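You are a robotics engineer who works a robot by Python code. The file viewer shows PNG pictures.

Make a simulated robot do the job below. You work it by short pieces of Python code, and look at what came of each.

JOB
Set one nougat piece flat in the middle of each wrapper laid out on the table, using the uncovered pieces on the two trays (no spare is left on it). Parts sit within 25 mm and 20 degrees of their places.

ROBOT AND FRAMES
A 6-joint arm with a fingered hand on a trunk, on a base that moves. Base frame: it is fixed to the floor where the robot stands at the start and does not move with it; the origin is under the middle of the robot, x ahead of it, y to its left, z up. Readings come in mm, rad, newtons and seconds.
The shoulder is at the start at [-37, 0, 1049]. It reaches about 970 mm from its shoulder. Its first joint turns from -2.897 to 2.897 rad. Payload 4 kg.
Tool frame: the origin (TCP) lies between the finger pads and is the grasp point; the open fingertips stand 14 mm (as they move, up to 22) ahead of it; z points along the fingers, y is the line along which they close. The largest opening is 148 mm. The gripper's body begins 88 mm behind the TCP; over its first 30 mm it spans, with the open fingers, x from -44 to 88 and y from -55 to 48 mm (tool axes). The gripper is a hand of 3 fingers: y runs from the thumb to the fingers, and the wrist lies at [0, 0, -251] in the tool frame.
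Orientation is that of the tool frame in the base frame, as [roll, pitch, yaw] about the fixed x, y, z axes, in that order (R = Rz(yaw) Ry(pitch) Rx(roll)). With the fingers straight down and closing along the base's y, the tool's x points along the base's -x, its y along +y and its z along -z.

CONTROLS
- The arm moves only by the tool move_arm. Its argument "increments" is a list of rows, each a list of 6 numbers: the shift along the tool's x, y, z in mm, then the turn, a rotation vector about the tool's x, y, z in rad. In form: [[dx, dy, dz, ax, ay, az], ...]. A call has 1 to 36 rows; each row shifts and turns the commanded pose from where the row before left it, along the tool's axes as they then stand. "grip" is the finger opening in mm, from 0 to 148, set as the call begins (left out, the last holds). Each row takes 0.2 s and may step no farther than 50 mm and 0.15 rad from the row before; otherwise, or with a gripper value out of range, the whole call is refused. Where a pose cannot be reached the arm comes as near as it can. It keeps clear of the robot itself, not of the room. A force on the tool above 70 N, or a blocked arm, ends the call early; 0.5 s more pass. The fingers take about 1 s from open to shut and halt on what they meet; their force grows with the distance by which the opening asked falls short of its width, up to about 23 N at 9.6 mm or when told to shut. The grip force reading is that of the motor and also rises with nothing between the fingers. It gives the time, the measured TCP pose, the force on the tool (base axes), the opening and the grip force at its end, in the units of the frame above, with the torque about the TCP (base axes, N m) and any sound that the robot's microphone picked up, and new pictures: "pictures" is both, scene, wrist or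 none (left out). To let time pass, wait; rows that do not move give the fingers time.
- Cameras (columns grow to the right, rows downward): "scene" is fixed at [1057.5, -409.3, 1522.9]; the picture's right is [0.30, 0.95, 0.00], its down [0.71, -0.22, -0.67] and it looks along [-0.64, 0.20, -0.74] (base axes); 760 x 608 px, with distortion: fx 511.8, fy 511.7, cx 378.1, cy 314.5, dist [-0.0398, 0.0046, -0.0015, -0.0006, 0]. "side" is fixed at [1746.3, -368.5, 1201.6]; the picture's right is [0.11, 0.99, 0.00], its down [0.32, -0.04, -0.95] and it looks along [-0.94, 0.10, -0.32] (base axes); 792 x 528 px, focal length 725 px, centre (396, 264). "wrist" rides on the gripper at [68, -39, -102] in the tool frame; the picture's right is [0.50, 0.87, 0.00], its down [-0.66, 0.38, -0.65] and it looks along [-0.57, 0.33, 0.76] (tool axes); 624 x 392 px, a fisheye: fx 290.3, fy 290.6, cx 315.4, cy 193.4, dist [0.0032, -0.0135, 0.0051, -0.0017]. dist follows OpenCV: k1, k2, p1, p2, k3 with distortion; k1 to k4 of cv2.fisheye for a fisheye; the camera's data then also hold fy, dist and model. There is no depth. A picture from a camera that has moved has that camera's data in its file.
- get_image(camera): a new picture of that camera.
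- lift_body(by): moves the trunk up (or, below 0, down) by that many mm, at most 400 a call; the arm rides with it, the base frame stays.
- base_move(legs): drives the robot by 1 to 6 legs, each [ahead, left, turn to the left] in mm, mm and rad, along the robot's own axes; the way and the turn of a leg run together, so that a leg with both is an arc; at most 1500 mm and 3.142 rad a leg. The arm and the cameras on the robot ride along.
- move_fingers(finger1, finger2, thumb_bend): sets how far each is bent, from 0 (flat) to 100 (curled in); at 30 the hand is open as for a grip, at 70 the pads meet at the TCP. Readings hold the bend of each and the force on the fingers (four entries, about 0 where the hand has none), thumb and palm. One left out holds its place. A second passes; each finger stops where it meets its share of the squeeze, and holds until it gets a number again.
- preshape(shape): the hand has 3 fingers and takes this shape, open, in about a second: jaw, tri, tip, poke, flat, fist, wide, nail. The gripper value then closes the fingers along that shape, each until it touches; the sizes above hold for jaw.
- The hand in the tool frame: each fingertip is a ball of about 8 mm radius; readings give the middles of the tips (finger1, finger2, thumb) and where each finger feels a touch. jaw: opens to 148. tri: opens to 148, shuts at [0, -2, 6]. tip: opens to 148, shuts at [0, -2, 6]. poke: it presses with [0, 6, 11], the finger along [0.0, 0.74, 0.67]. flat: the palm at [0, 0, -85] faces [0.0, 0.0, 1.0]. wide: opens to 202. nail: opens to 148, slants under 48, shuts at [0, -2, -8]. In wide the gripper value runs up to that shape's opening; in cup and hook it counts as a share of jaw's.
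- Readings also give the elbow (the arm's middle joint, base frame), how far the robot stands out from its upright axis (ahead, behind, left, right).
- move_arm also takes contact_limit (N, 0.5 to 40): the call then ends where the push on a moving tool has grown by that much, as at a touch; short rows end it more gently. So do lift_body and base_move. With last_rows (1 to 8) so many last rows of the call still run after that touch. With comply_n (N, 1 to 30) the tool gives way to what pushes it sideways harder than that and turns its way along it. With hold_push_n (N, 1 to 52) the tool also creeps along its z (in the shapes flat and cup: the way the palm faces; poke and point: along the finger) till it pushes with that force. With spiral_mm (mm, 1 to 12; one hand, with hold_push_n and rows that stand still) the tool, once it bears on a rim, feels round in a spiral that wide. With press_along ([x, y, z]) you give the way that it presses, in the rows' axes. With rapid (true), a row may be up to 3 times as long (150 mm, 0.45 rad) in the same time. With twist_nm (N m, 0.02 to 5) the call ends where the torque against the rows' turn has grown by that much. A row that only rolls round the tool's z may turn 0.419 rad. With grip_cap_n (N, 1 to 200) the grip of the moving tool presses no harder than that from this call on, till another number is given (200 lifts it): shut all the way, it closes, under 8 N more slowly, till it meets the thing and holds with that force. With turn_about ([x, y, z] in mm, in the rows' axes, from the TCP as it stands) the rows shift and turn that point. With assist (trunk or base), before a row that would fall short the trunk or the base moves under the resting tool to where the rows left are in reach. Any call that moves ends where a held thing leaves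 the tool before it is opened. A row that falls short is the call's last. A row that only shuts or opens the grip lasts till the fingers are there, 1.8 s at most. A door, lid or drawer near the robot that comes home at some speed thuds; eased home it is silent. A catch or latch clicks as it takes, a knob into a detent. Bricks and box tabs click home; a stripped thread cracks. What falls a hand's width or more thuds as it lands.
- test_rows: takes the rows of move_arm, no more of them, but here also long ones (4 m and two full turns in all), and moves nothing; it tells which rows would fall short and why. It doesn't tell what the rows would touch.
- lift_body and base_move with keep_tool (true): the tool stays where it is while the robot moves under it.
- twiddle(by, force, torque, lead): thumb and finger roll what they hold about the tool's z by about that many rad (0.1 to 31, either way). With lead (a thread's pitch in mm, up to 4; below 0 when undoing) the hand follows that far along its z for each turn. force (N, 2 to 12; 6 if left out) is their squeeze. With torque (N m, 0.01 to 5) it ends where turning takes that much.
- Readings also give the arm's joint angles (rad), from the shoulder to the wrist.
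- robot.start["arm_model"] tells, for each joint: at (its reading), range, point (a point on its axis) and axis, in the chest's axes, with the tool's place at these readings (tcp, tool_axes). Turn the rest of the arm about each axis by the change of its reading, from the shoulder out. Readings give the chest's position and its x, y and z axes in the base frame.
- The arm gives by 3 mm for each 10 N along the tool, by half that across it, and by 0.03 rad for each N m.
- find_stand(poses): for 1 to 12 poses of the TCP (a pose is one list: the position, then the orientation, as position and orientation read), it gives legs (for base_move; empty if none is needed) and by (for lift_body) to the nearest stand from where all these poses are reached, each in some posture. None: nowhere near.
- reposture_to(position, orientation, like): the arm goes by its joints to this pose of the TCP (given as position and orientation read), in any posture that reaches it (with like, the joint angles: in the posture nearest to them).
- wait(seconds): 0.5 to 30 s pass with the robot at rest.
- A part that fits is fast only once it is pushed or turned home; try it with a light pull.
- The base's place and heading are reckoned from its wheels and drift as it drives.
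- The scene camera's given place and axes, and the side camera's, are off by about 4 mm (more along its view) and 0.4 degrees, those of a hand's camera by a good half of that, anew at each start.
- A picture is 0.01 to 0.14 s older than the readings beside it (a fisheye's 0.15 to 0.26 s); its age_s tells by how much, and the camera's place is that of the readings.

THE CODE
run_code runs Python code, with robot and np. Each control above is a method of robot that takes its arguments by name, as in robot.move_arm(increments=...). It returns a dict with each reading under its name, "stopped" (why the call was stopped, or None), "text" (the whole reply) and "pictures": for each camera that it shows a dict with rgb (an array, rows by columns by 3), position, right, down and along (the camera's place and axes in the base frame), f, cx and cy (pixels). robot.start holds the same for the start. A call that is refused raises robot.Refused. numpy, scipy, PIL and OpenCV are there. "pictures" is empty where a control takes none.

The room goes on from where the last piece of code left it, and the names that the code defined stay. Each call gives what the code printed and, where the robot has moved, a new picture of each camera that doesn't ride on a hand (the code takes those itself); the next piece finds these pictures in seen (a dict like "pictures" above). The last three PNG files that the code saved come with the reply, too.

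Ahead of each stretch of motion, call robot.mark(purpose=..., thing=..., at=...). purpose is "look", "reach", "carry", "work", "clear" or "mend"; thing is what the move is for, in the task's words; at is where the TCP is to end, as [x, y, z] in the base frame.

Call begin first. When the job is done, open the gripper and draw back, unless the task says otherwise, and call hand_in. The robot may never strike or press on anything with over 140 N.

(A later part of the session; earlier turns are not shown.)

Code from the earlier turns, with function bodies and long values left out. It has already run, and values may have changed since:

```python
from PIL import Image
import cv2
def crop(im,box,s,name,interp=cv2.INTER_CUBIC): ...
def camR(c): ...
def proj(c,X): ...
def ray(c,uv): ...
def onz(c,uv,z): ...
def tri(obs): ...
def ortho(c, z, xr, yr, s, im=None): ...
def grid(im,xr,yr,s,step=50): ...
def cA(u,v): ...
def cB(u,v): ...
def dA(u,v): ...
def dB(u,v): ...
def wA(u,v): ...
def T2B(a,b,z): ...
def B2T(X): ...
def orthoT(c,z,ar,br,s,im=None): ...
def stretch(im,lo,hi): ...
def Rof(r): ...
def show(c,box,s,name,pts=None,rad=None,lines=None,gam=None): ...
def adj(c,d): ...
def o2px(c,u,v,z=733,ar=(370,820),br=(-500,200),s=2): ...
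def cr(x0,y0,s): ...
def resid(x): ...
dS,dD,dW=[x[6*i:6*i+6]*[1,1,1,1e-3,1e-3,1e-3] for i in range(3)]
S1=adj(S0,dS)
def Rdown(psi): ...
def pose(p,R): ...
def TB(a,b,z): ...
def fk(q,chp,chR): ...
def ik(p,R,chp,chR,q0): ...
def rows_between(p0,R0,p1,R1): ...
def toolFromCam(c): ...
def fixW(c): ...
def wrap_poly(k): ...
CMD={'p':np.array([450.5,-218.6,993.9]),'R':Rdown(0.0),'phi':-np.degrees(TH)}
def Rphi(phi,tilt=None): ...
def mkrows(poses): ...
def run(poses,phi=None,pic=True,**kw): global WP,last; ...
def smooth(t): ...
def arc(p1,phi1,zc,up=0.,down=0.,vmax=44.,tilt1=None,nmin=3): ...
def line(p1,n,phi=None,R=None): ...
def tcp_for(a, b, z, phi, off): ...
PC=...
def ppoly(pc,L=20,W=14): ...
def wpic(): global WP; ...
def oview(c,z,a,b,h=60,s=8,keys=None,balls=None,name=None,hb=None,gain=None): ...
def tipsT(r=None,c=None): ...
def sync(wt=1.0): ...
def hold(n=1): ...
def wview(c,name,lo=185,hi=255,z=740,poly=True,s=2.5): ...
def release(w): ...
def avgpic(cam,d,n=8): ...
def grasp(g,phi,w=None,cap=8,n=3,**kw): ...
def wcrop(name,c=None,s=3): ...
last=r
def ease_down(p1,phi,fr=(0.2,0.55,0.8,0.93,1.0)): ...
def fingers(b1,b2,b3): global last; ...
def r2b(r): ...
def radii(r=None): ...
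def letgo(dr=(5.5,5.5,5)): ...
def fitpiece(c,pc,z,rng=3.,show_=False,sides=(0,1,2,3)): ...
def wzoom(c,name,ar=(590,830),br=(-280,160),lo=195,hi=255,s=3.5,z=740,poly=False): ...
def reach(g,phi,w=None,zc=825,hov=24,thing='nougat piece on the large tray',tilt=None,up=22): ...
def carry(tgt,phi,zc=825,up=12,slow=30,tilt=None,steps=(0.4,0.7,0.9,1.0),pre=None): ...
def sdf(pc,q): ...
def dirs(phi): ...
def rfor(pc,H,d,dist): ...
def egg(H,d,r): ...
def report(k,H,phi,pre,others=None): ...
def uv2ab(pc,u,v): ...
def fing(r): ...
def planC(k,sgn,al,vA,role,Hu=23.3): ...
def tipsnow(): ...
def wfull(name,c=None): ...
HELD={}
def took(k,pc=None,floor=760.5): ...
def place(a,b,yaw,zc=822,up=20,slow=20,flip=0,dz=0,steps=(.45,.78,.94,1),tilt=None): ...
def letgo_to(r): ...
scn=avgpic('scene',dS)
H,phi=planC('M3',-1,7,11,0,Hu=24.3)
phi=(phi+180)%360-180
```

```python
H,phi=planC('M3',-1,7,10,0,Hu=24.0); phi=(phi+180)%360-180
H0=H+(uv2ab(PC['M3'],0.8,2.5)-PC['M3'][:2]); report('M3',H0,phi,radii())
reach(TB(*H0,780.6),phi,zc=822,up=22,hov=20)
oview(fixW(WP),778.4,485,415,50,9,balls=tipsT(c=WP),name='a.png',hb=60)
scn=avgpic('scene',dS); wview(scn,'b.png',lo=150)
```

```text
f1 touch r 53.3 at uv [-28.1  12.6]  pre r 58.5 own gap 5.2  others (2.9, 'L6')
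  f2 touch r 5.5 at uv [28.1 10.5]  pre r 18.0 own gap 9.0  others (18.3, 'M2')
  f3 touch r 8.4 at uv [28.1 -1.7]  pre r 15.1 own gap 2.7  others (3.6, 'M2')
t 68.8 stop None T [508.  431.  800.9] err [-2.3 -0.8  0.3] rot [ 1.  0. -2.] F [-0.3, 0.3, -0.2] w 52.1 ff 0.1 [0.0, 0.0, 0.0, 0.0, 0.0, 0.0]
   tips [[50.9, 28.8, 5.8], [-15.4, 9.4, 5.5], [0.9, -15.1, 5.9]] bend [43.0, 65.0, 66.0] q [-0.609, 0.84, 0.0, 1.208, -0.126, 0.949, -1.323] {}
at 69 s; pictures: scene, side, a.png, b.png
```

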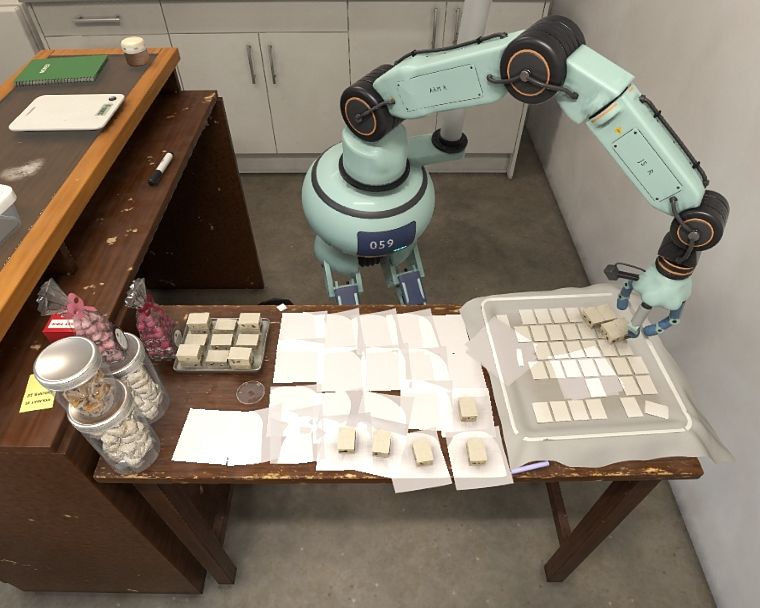

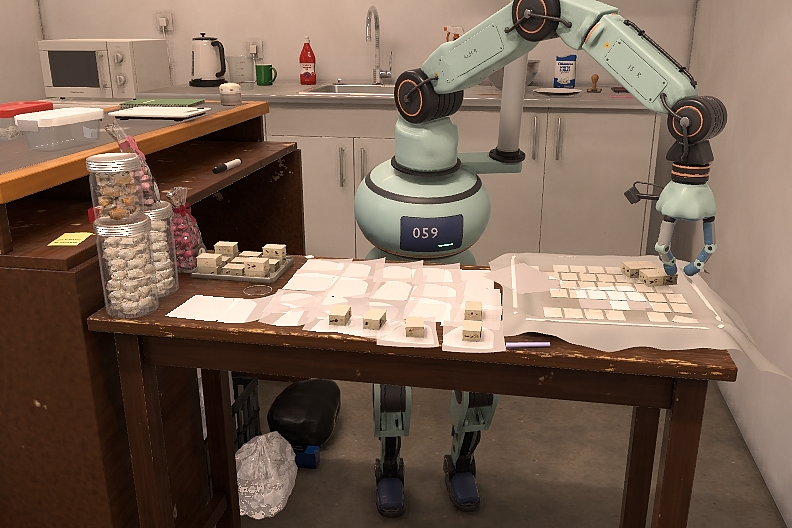

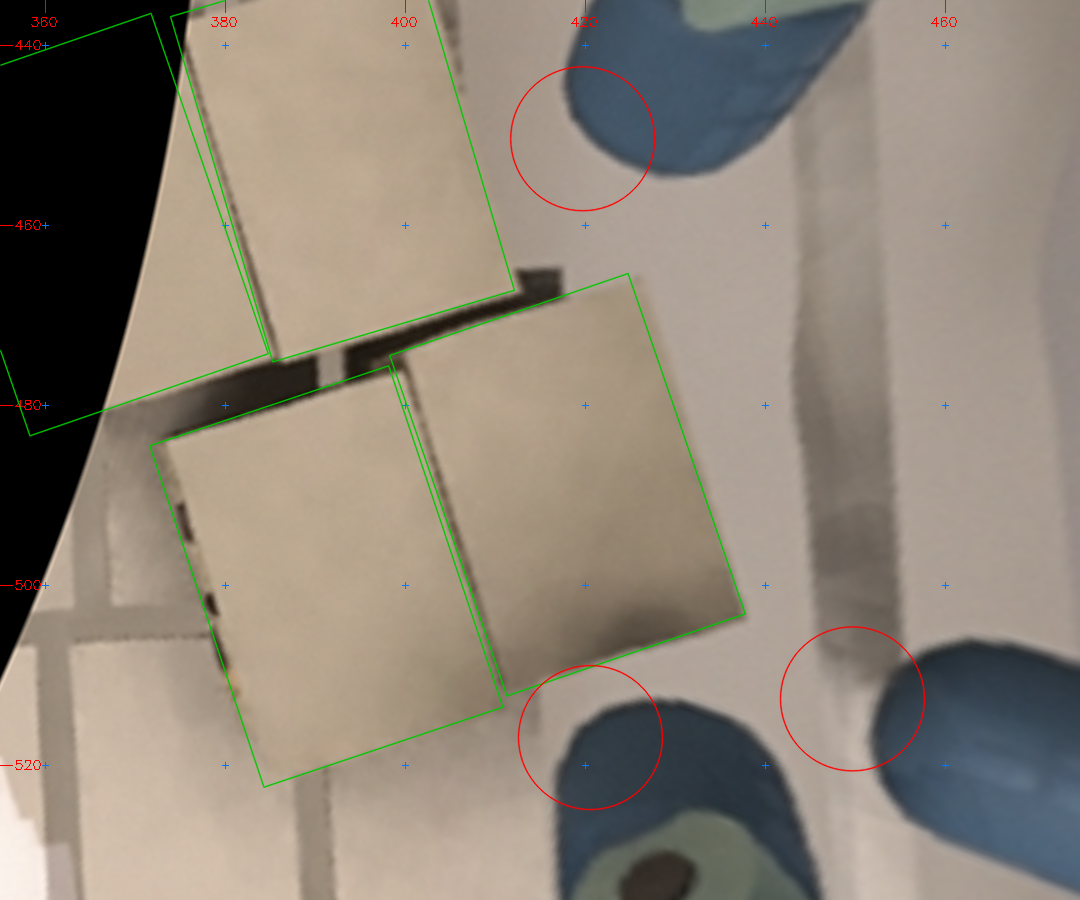

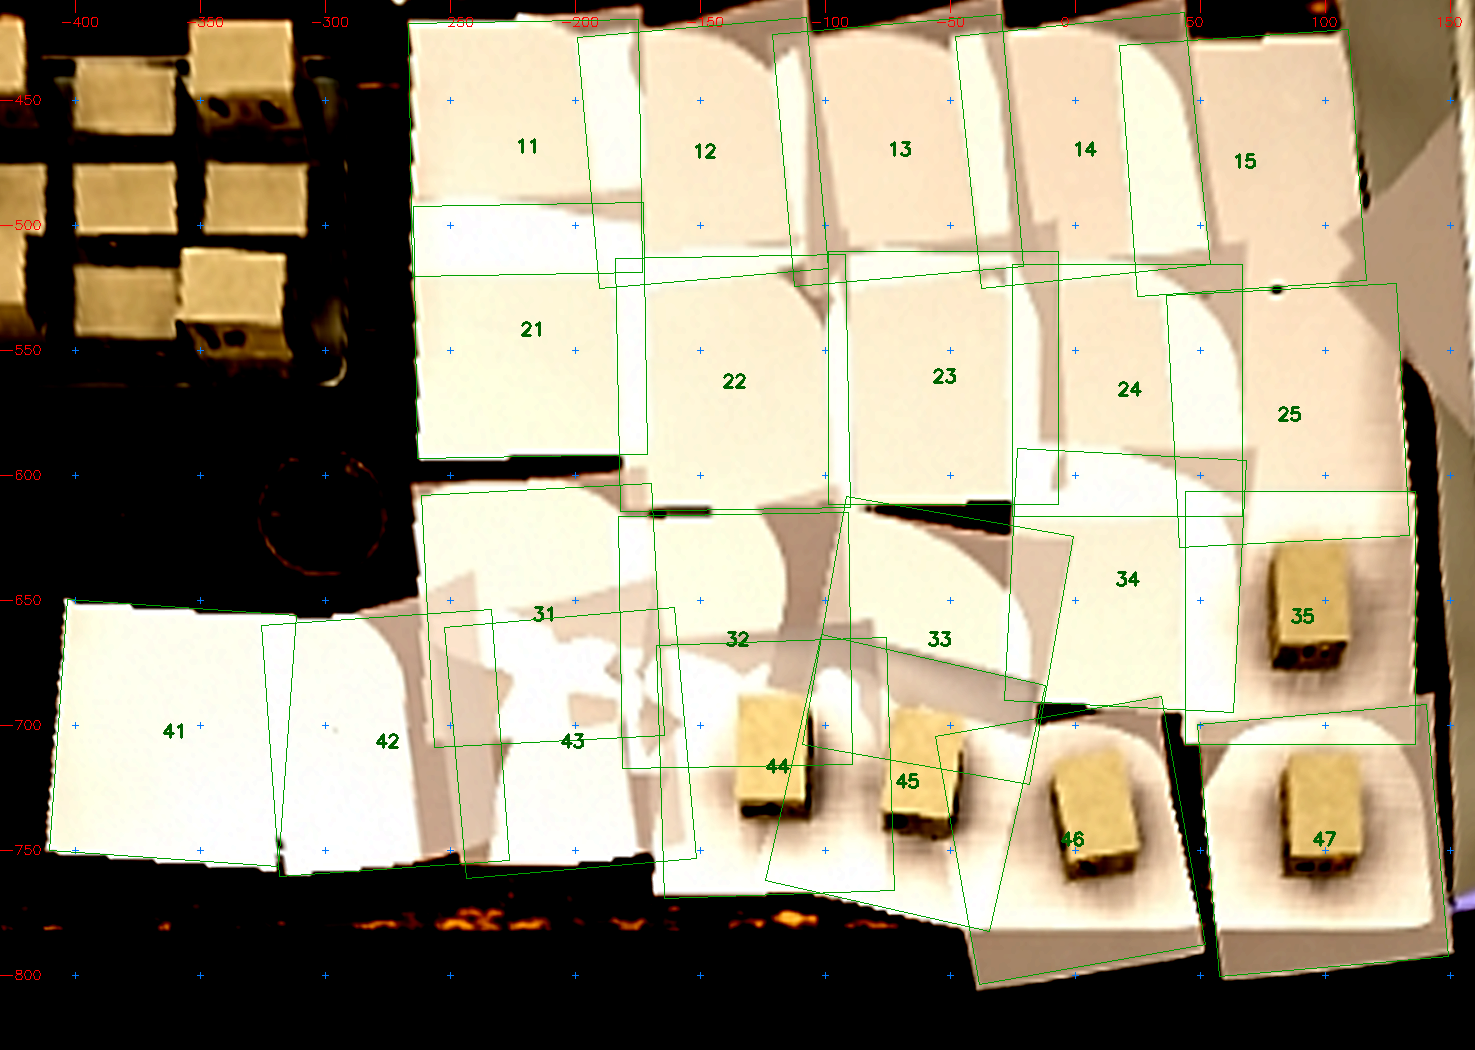

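```python
def descend(H,phi,z,H0=None,cl=4,zs=None):
    p_=CMD['p'].copy(); R_=Rphi(phi,CMD.get('tilt')); g0=TB(*(H if H0 is None else H0),z); g=TB(*H,z)
    n=max(3,int(np.ceil((p_[2]-z)/5)))
    ps=[(np.r_[(p_+(g0-p_)*min(1,(i+1)/2))[:2],p_[2]+(z-p_[2])*(i+1)/n],R_) for i in range(n)]
    if H0 is not None: ps+=[(g,R_)]
    run(ps,phi=phi,**({'contact_limit':cl} if cl else {})); wpic(); print('   r',radii().round(1),'cam',B2T(toolFromCam(WP)[0]).round(1))
    return not last['stopped']
descend(H+[1,0.6],phi,780.6,H0+[1.2,0.6])
oview(fixW(WP),778.4,485,418,45,9,balls=tipsT(c=WP),name='a.png',hb=50);
```

```text
t 70.2 stop None T [510.8 429.4 781.1] err [-0.5 -0.5  0.5] rot [ 3. -1. -2.] F [0.5, -0.9, 0.6] w 52.1 ff 0.1 [0.0, 0.0, 0.0, 0.1, 0.1, 0.0]
   tips [[50.9, 28.8, 5.8], [-14.0, 8.5, 6.4], [0.9, -15.1, 5.9]] bend [43.0, 65.0, 66.0] q [-0.599, 0.869, 0.0, 1.211, -0.126, 0.915, -1.33] {}
   r [58.5 16.4 15.1] cam [510.7 430.4 779.2]
at 70 s; pictures: scene, side, a.png
```

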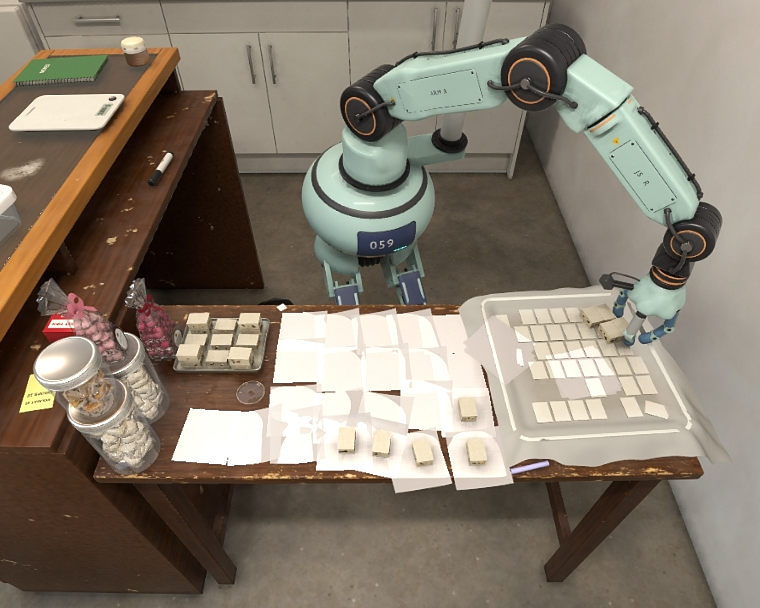

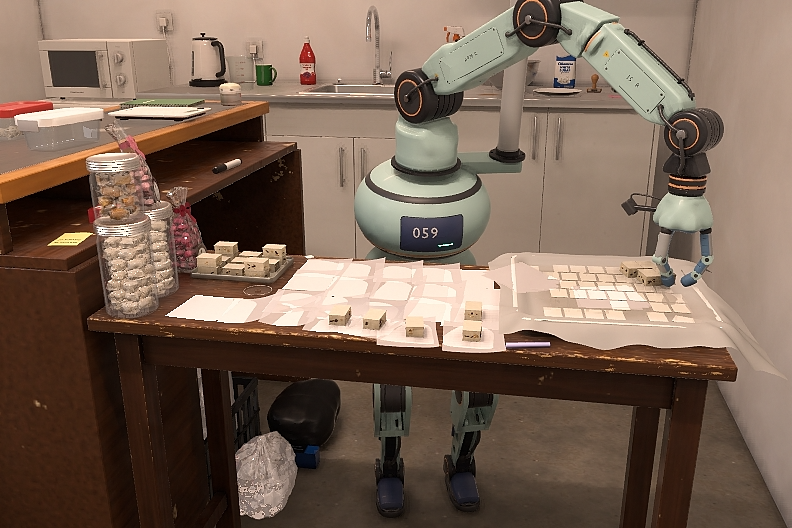

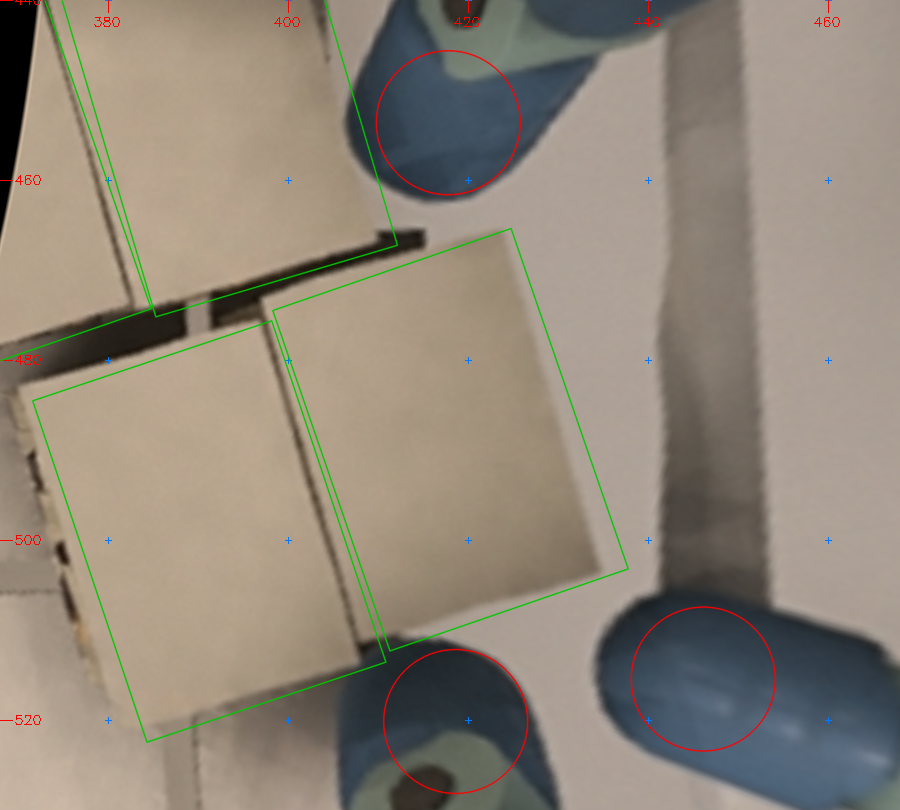

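```python
fingers(*r2b([46.3,6.0,9.3])); wpic(); print(radii()); wcrop('a.png')
```

```text
t 72.1 stop None T [510.9 429.6 781.4] F [0.1, 0.0, 0.3] w 38.7 [4.4, 2.3, 0.0, 0.0, 3.2, 0.0] tips [[41.2, 24.0, 6.7], [-7.1, 4.5, 4.4], [-0.4, -9.5, 6.9]] bend [48.0, 70.0, 70.0] [[36.0, 21.1, 5.9], [-0.9, 3.2, 6.1], [4.2, -6.7, 7.0]]
[47.68060402  8.40595027  9.50841732]
at 72 s; pictures: scene, side, a.png
```

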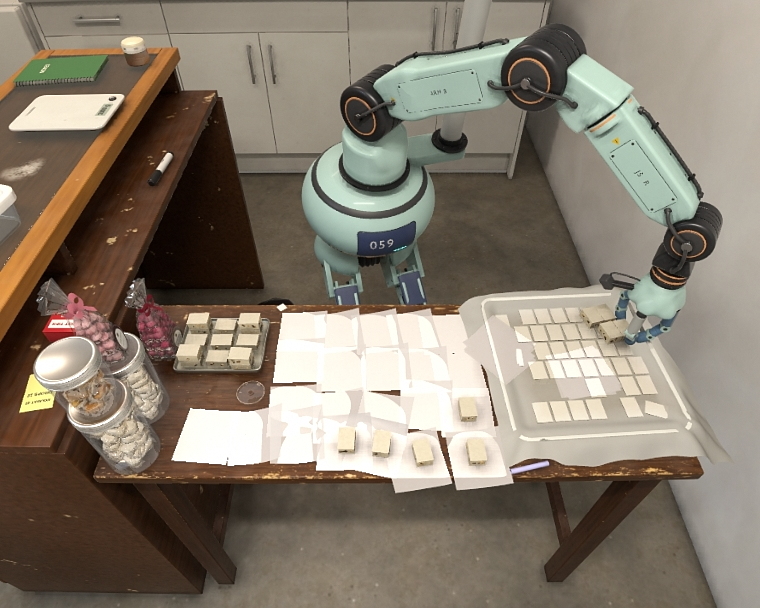

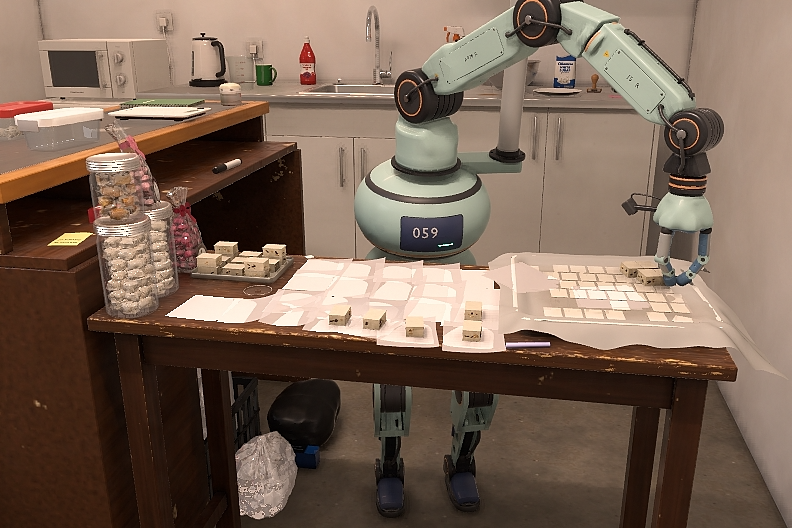

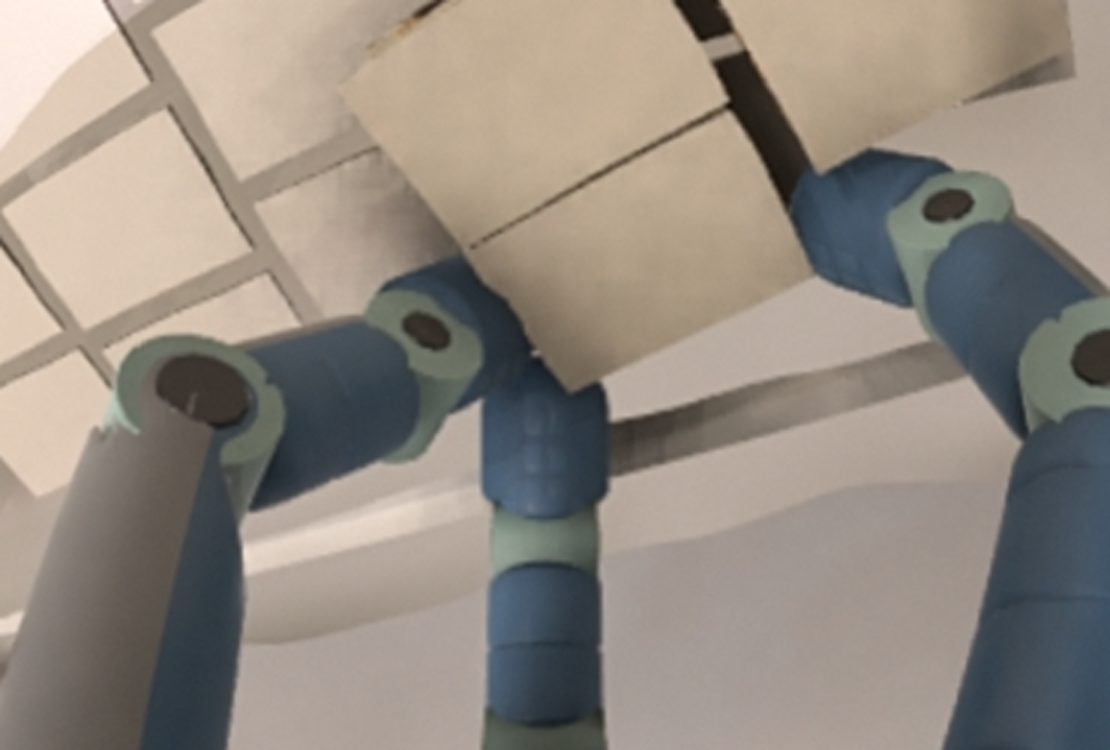

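```python
scn=avgpic('scene',dS); sd=avgpic('side',dD)
ar=(380,800); br=(70,560)
A_=orthoT(S1,760,ar,br,2); B_=orthoT(scn,760,ar,br,2)
Image.fromarray(grid(stretch(A_,90,255),ar,br,2)).save('a.png'); Image.fromarray(grid(stretch(B_,90,255),ar,br,2)).save('b.png')
crop(sd['rgb'],(480,235,790,385),5,'c.png');
```

```text
at 73 s; pictures: a.png, b.png, c.png
```

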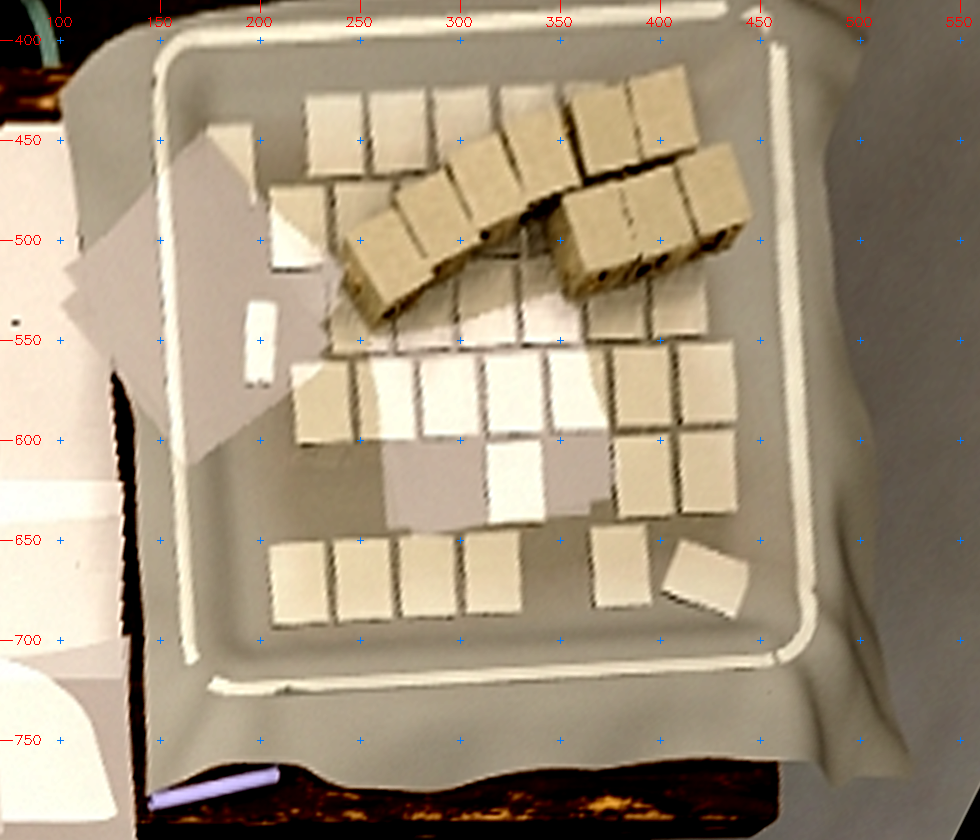

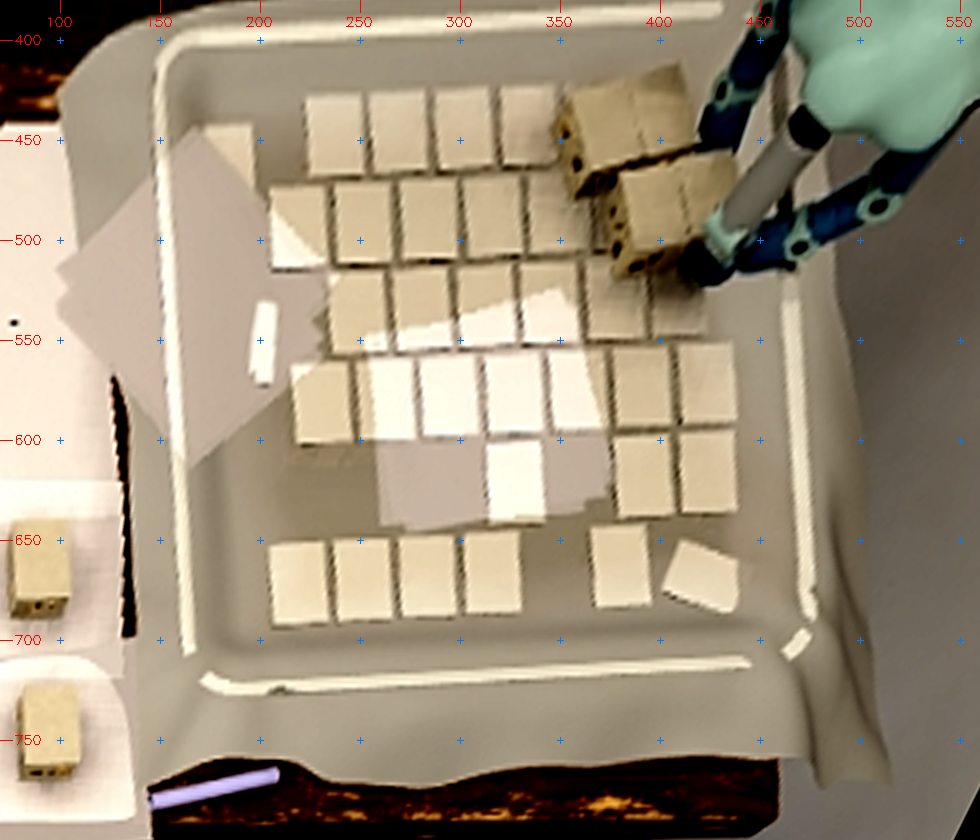

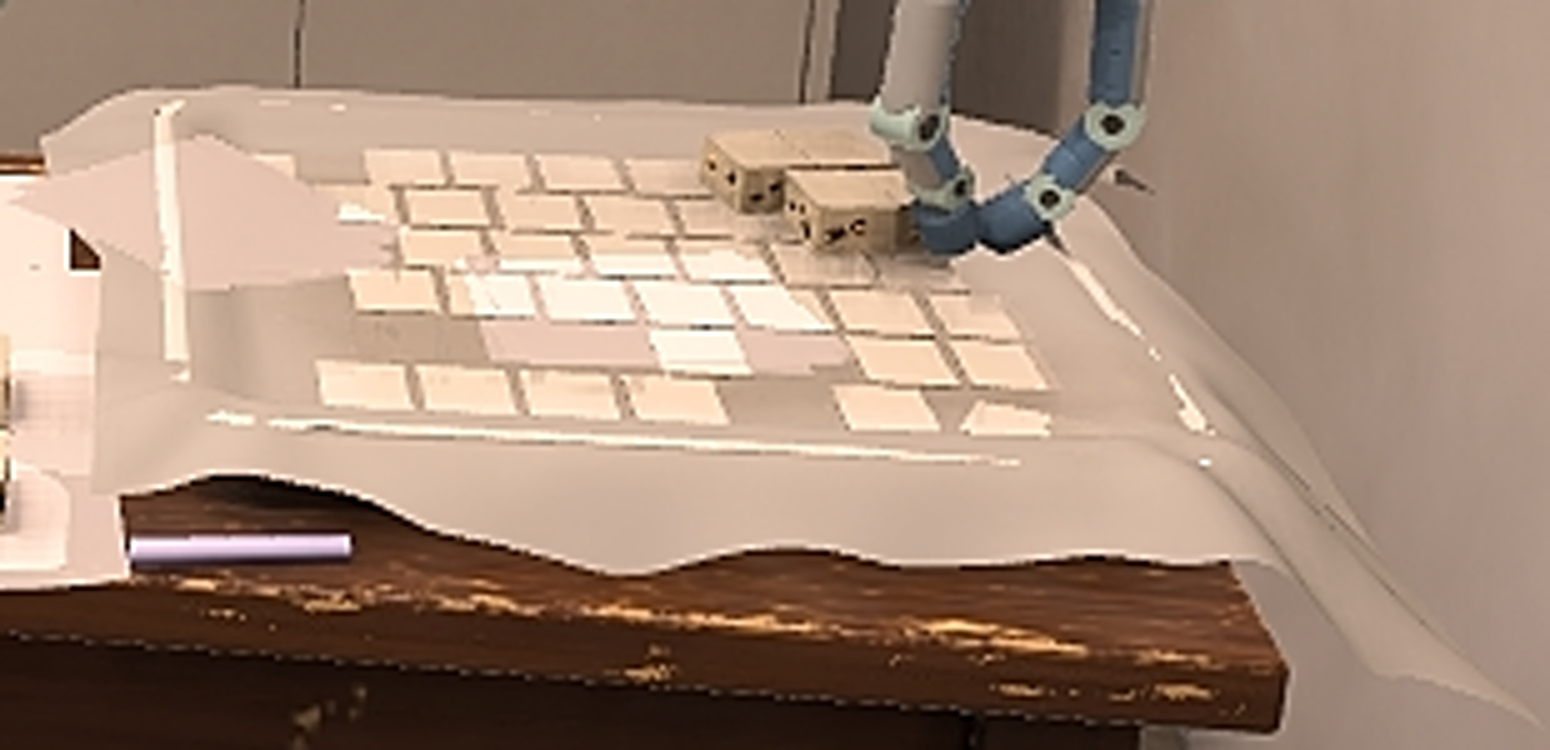

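```python
took('M3',(490.5,415.5,18.5))
place(642,21,-3)
wfull('a.png')
scn=avgpic('scene',dS)
for k in ['L5','L6','M2']:
    PC[k]=fitpiece(scn,(PC[k][0],PC[k][1]-2.5,17.5),778.4,rng=3); print(k,np.array(PC[k]))
oview(scn,778.4,480,385,55,8,name='c.png',hb=60);
```

```text
{'off': array([24.9181634 ,  2.88149646]), 'dphi': np.float64(23.5), 'h': np.float64(19.994724486384712)}
t 77.1 stop None T [665.9  27.8 759.1] err [-0.5  0.8 -0.5] rot [-3. -2.  7.] F [-0.4, 0.7, 0.2] w 38.5 ff 3.3 [3.4, 1.5, 0.0, 0.0, 2.5, 0.0]
   tips [[42.0, 22.1, 5.9], [-5.0, 5.1, 4.1], [-0.3, -8.9, 6.5]] bend [48.0, 71.0, 69.0] q [0.131, 0.707, 0.0, 1.58, 0.031, 0.675, -1.785] {'touch': [[37.2, 20.3, 5.2], [0.3, 0.7, 4.9], [6.0, -6.0, 5.9]]}
L5 [459.2 362.5  14.5 778.4]
L6 [451.7 390.8  15.5 778.4]
M2 [499.3 385.1  12.  778.4]
at 77 s; pictures: scene, side, a.png, c.png
```

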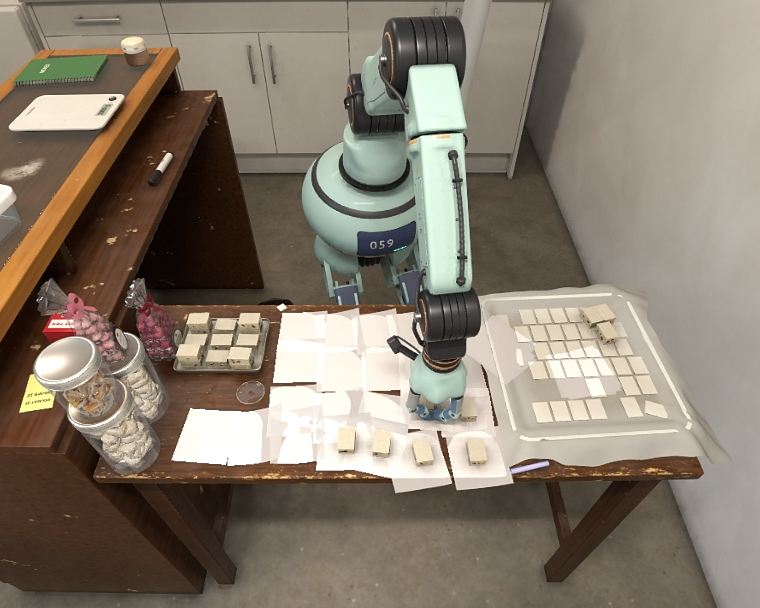

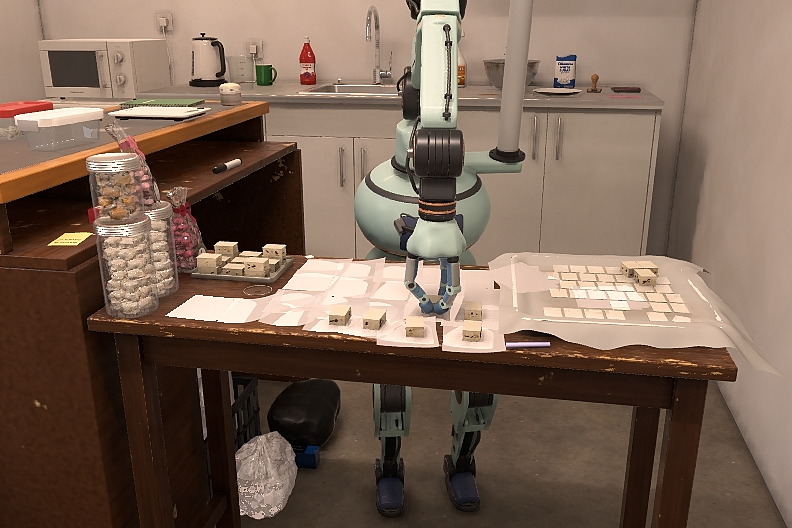

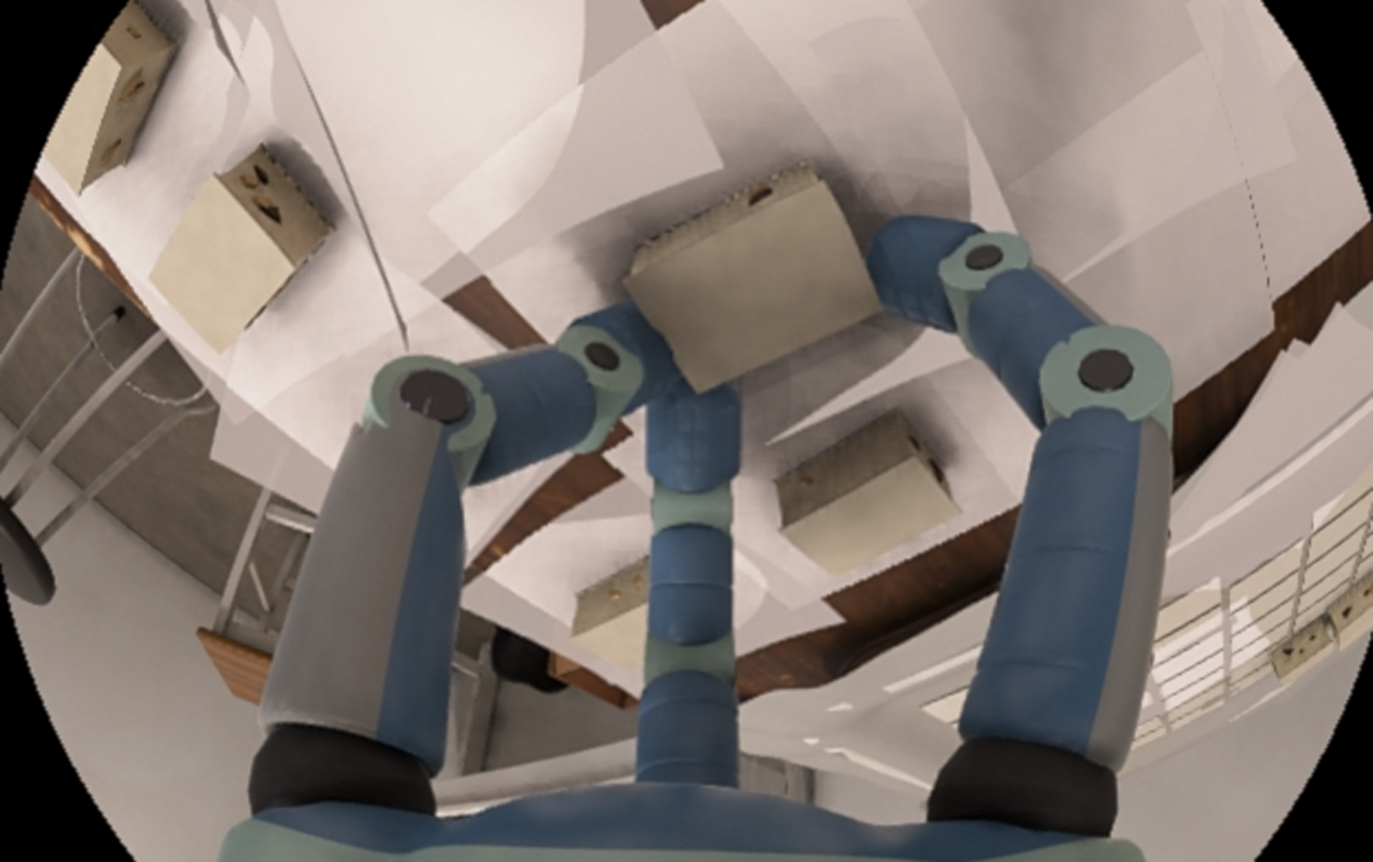

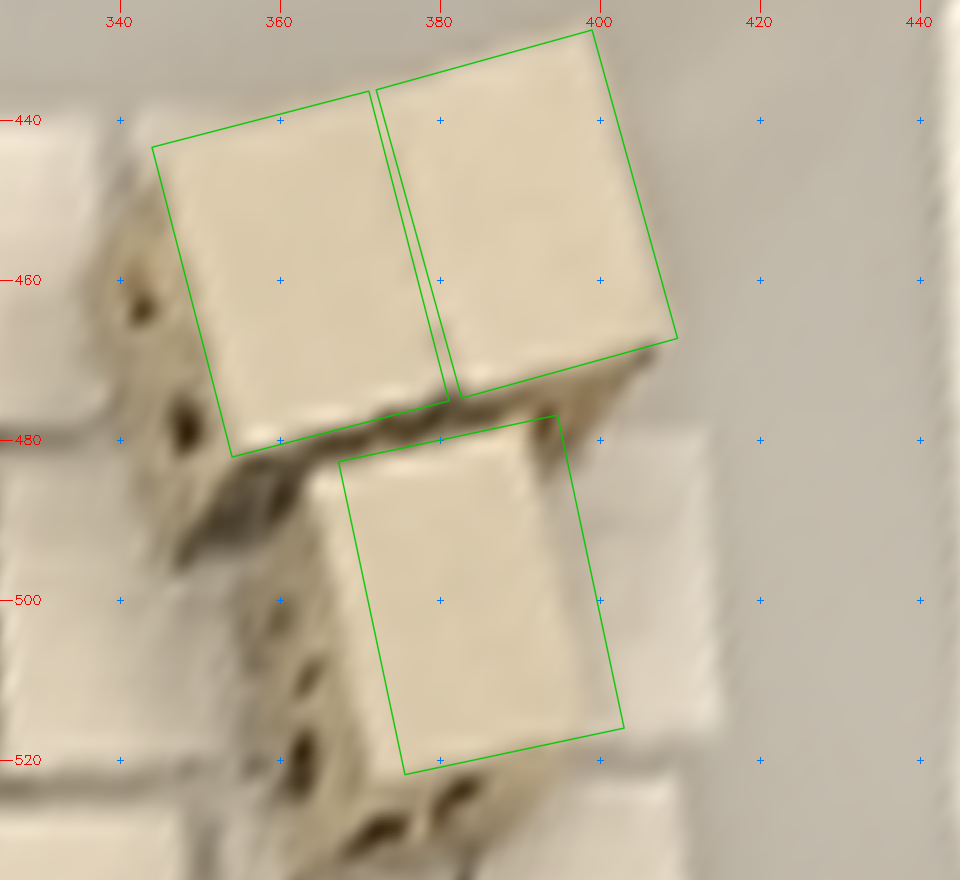

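```python
letgo((6.5,6,5.5))
PC['M2']=fitpiece(scn,(500.5,381,12),778.4,rng=2.25); print(np.array(PC['M2']))
def planB(k,sgn,role,Hu=6.7):
    pc=PC[k]; H=uv2ab(pc,sgn*Hu,0)
    return H,pc[2]+(0 if sgn>0 else 180)-[150,30,-90][role]
H,phi=planB('M2',1,1); report('M2',H,phi,[30,30,30])
reach(TB(*H,780.8),phi,zc=824,up=22,hov=32)
oview(fixW(WP),778.4,490,380,50,9,balls=tipsT(c=WP),name='a.png',hb=55)
scn=avgpic('scene',dS); wview(scn,'b.png',lo=150)
```

```text
t 78.1 stop None T [665.9  27.7 759.1] F [0.6, 0.7, -0.2] w 49.4 [0.1, 0.0, 0.1, 0.0, 0.0, 0.0] tips [[47.8, 27.3, 6.8], [-11.8, 6.9, 6.7], [-0.3, -16.2, 6.2]] bend [45.0, 67.0, 66.0] None
[500.  381.   12.5 778.4]
  f1 touch r 25.5 at uv [-6.1 22.1]  pre r 30.0 own gap 4.0  others (7.3, 'L6')
  f2 touch r 21.4 at uv [28.1  0. ]  pre r 30.0 own gap 8.7  others (44.2, 'L5')
  f3 touch r 25.5 at uv [ -6.1 -22.1]  pre r 30.0 own gap 4.0  others (6.8, 'L5')
t 81.0 stop None T [505.9 383.4 811.3] err [-0.6  0.9 -1.5] rot [-6. -3.  7.] F [0.2, 0.1, -0.8] w 49.1 ff 0.2 [0.0, 0.0, 0.1, 0.0, 0.0, 0.0]
   tips [[47.8, 27.3, 6.8], [-11.8, 6.9, 6.7], [0.2, -14.7, 6.5]] bend [45.0, 67.0, 66.0] q [-0.564, 0.719, 0.0, 1.412, -0.134, 0.862, -0.323] {}
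at 81 s; pictures: scene, side, a.png, b.png
```

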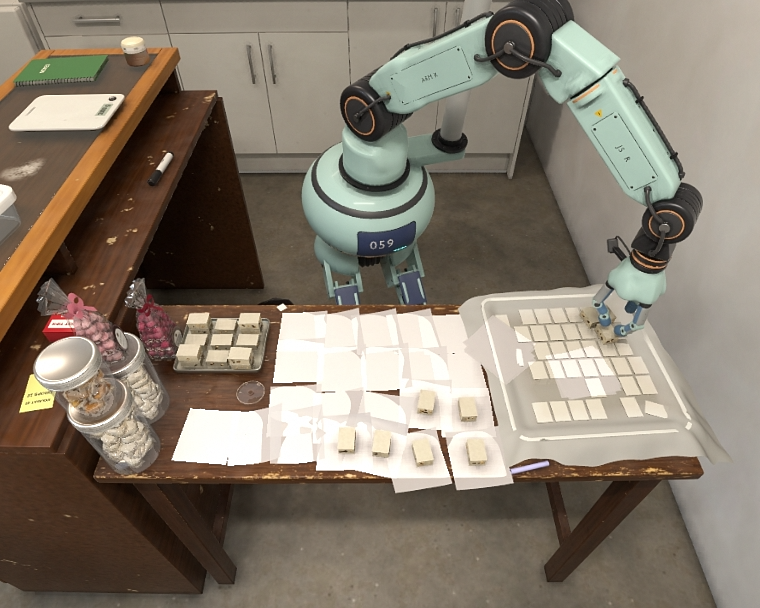

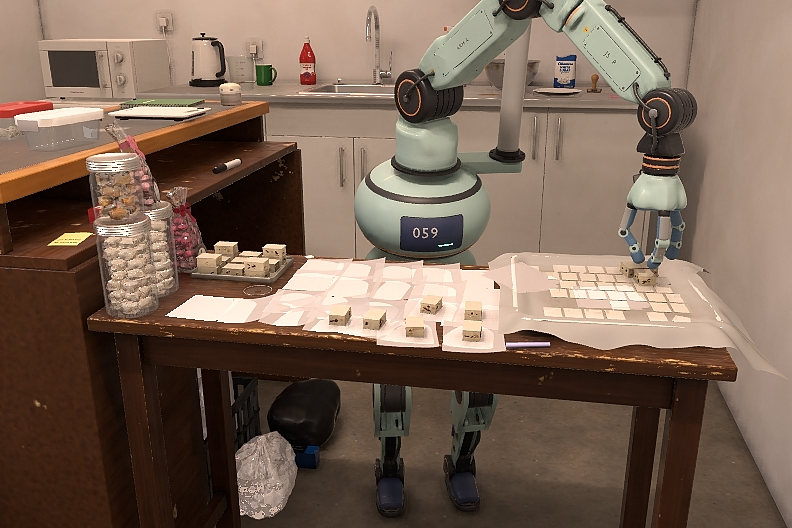

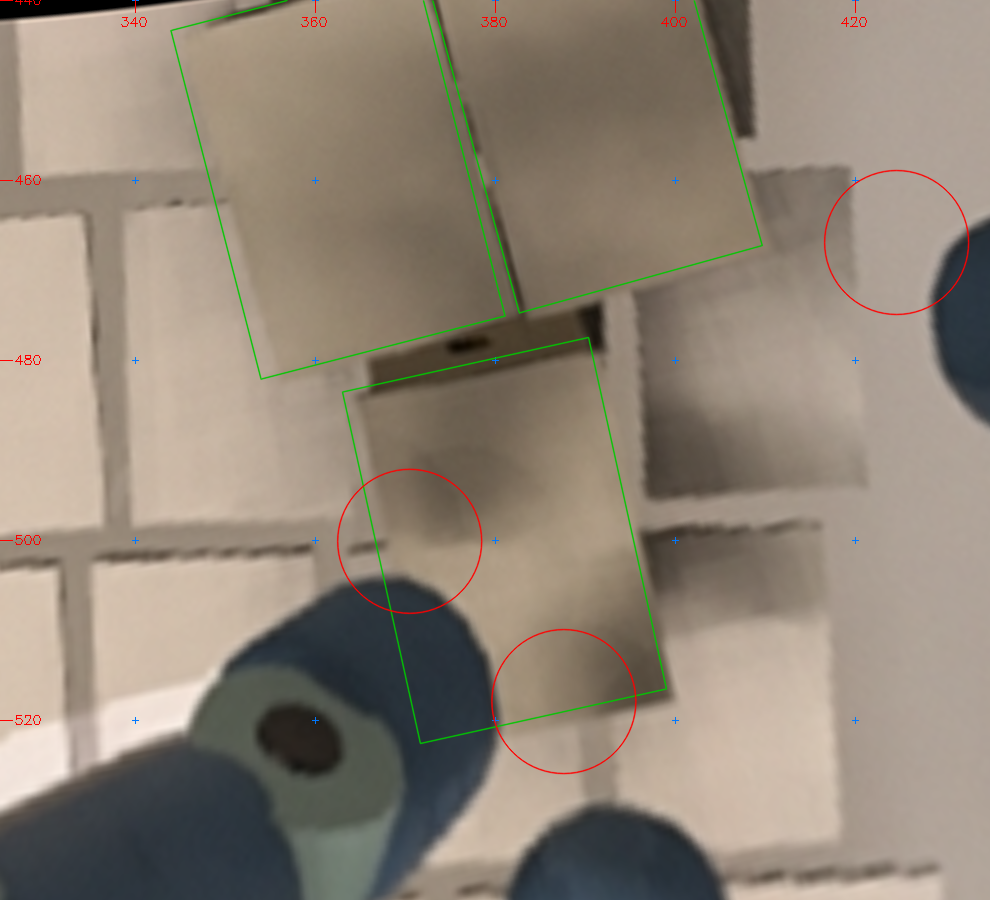

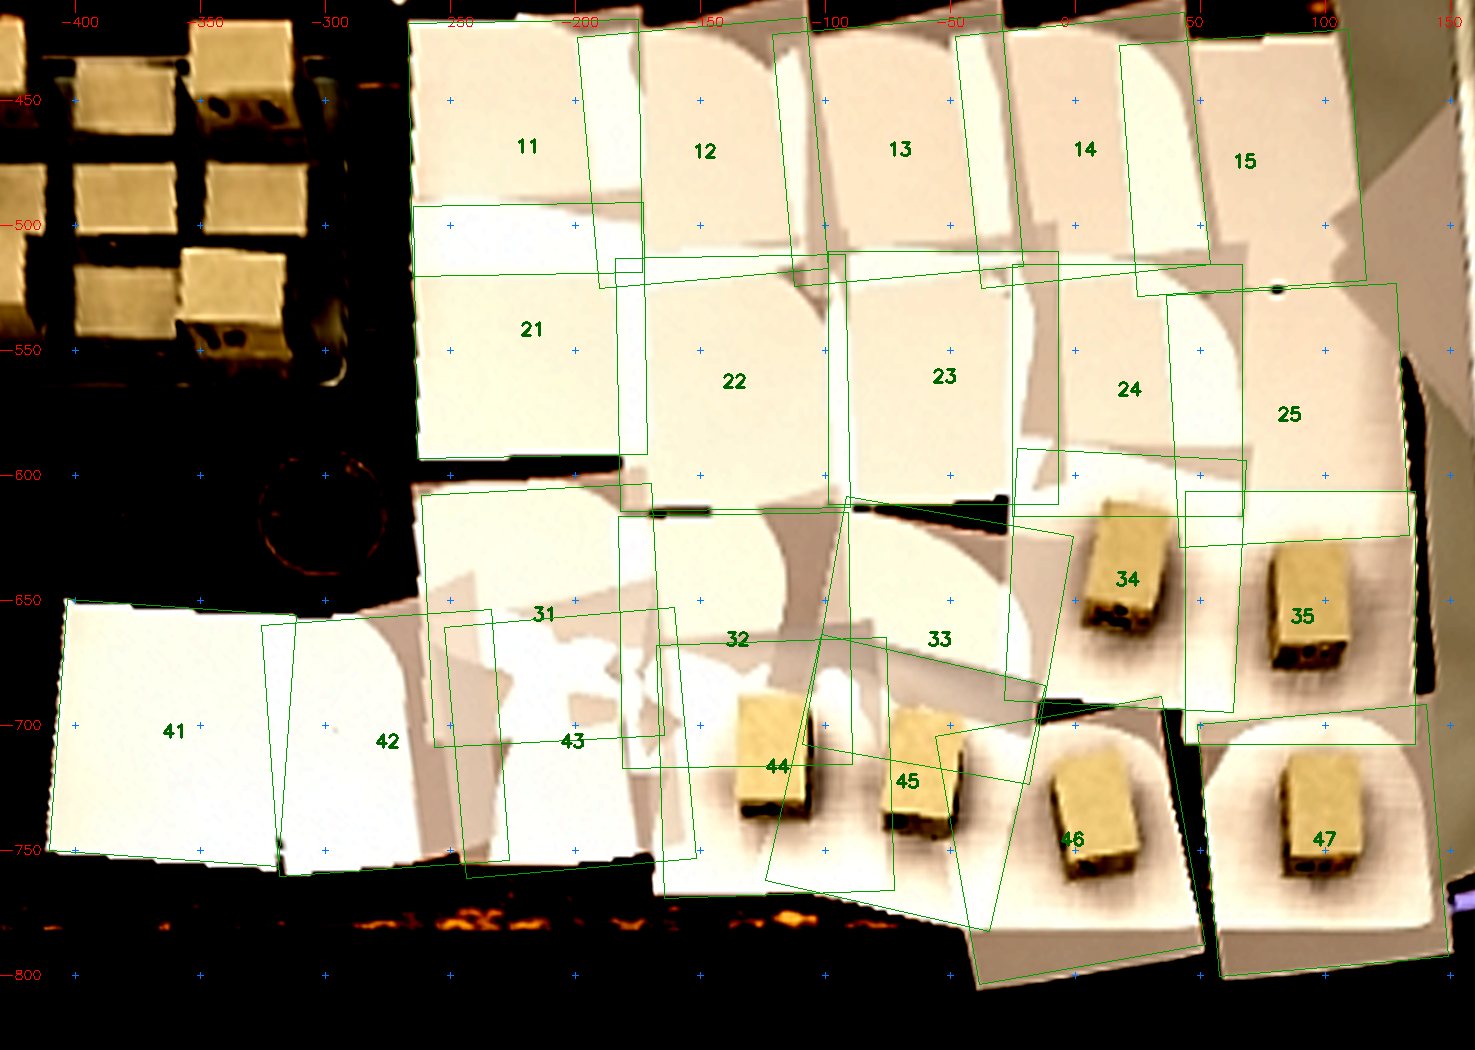

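```python
def descend(H,phi,z,H0=None,cl=4,w=None,step=5):
    p_=CMD['p'].copy(); R_=Rphi(phi,CMD.get('tilt')); g0=TB(*(H if H0 is None else H0),z); g=TB(*H,z)
    n=max(3,int(np.ceil((p_[2]-z)/step)))
    ps=[(np.r_[(p_+(g0-p_)*min(1,(i+1)/2))[:2],p_[2]+(z-p_[2])*(i+1)/n],R_) for i in range(n)]
    if H0 is not None: ps+=[(g,R_)]
    kw={}
    if cl: kw['contact_limit']=cl
    if w is not None: kw['grip']=w
    run(ps,phi=phi,**kw); wpic(); print('   r',radii().round(1),'cam',B2T(toolFromCam(WP)[0]).round(1))
    return not last['stopped']
ok=descend(H+[0.4,0.4],phi,780.6,w=44,step=5.5)
a1=WP
if ok:
    fingers(*r2b([21,17.8,21])); wpic()
Image.fromarray(cv2.resize(np.vstack([a1['rgb'][60:260,150:480],WP['rgb'][60:260,150:480]]),None,fx=3.2,fy=3.2,interpolation=cv2.INTER_CUBIC)).save('a.png')
```

```text
t 82.7 stop None T [506.7 383.5 781.2] err [-0.2  0.7  0.6] rot [-4. -2.  7.] F [0.4, 0.7, -0.6] w 43.3 ff 0.1 [0.1, 0.0, 0.1, 0.0, 0.0, 0.0]
   tips [[26.2, 14.4, 5.8], [-25.8, 15.3, 5.7], [0.6, -30.4, 6.2]] bend [58.0, 58.0, 58.0] q [-0.559, 0.773, 0.0, 1.41, -0.138, 0.81, -0.323] {}
   r [29.9 30.  30.4] cam [504.7 383.6 779. ]
t 84.0 stop None T [506.7 383.5 781.2] F [-0.1, 0.2, 1.1] w 24.9 [5.5, 4.0, 0.0, 0.0, 5.9, 0.1] tips [[21.3, 11.9, 6.9], [-17.4, 10.8, 6.4], [-0.2, -20.7, 5.9]] bend [61.0, 63.0, 63.0] [[18.1, 7.5, 7.5], [-13.1, 8.7, 7.3], [3.9, -16.2, 6.2]]
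at 84 s; pictures: scene, side, a.png
```

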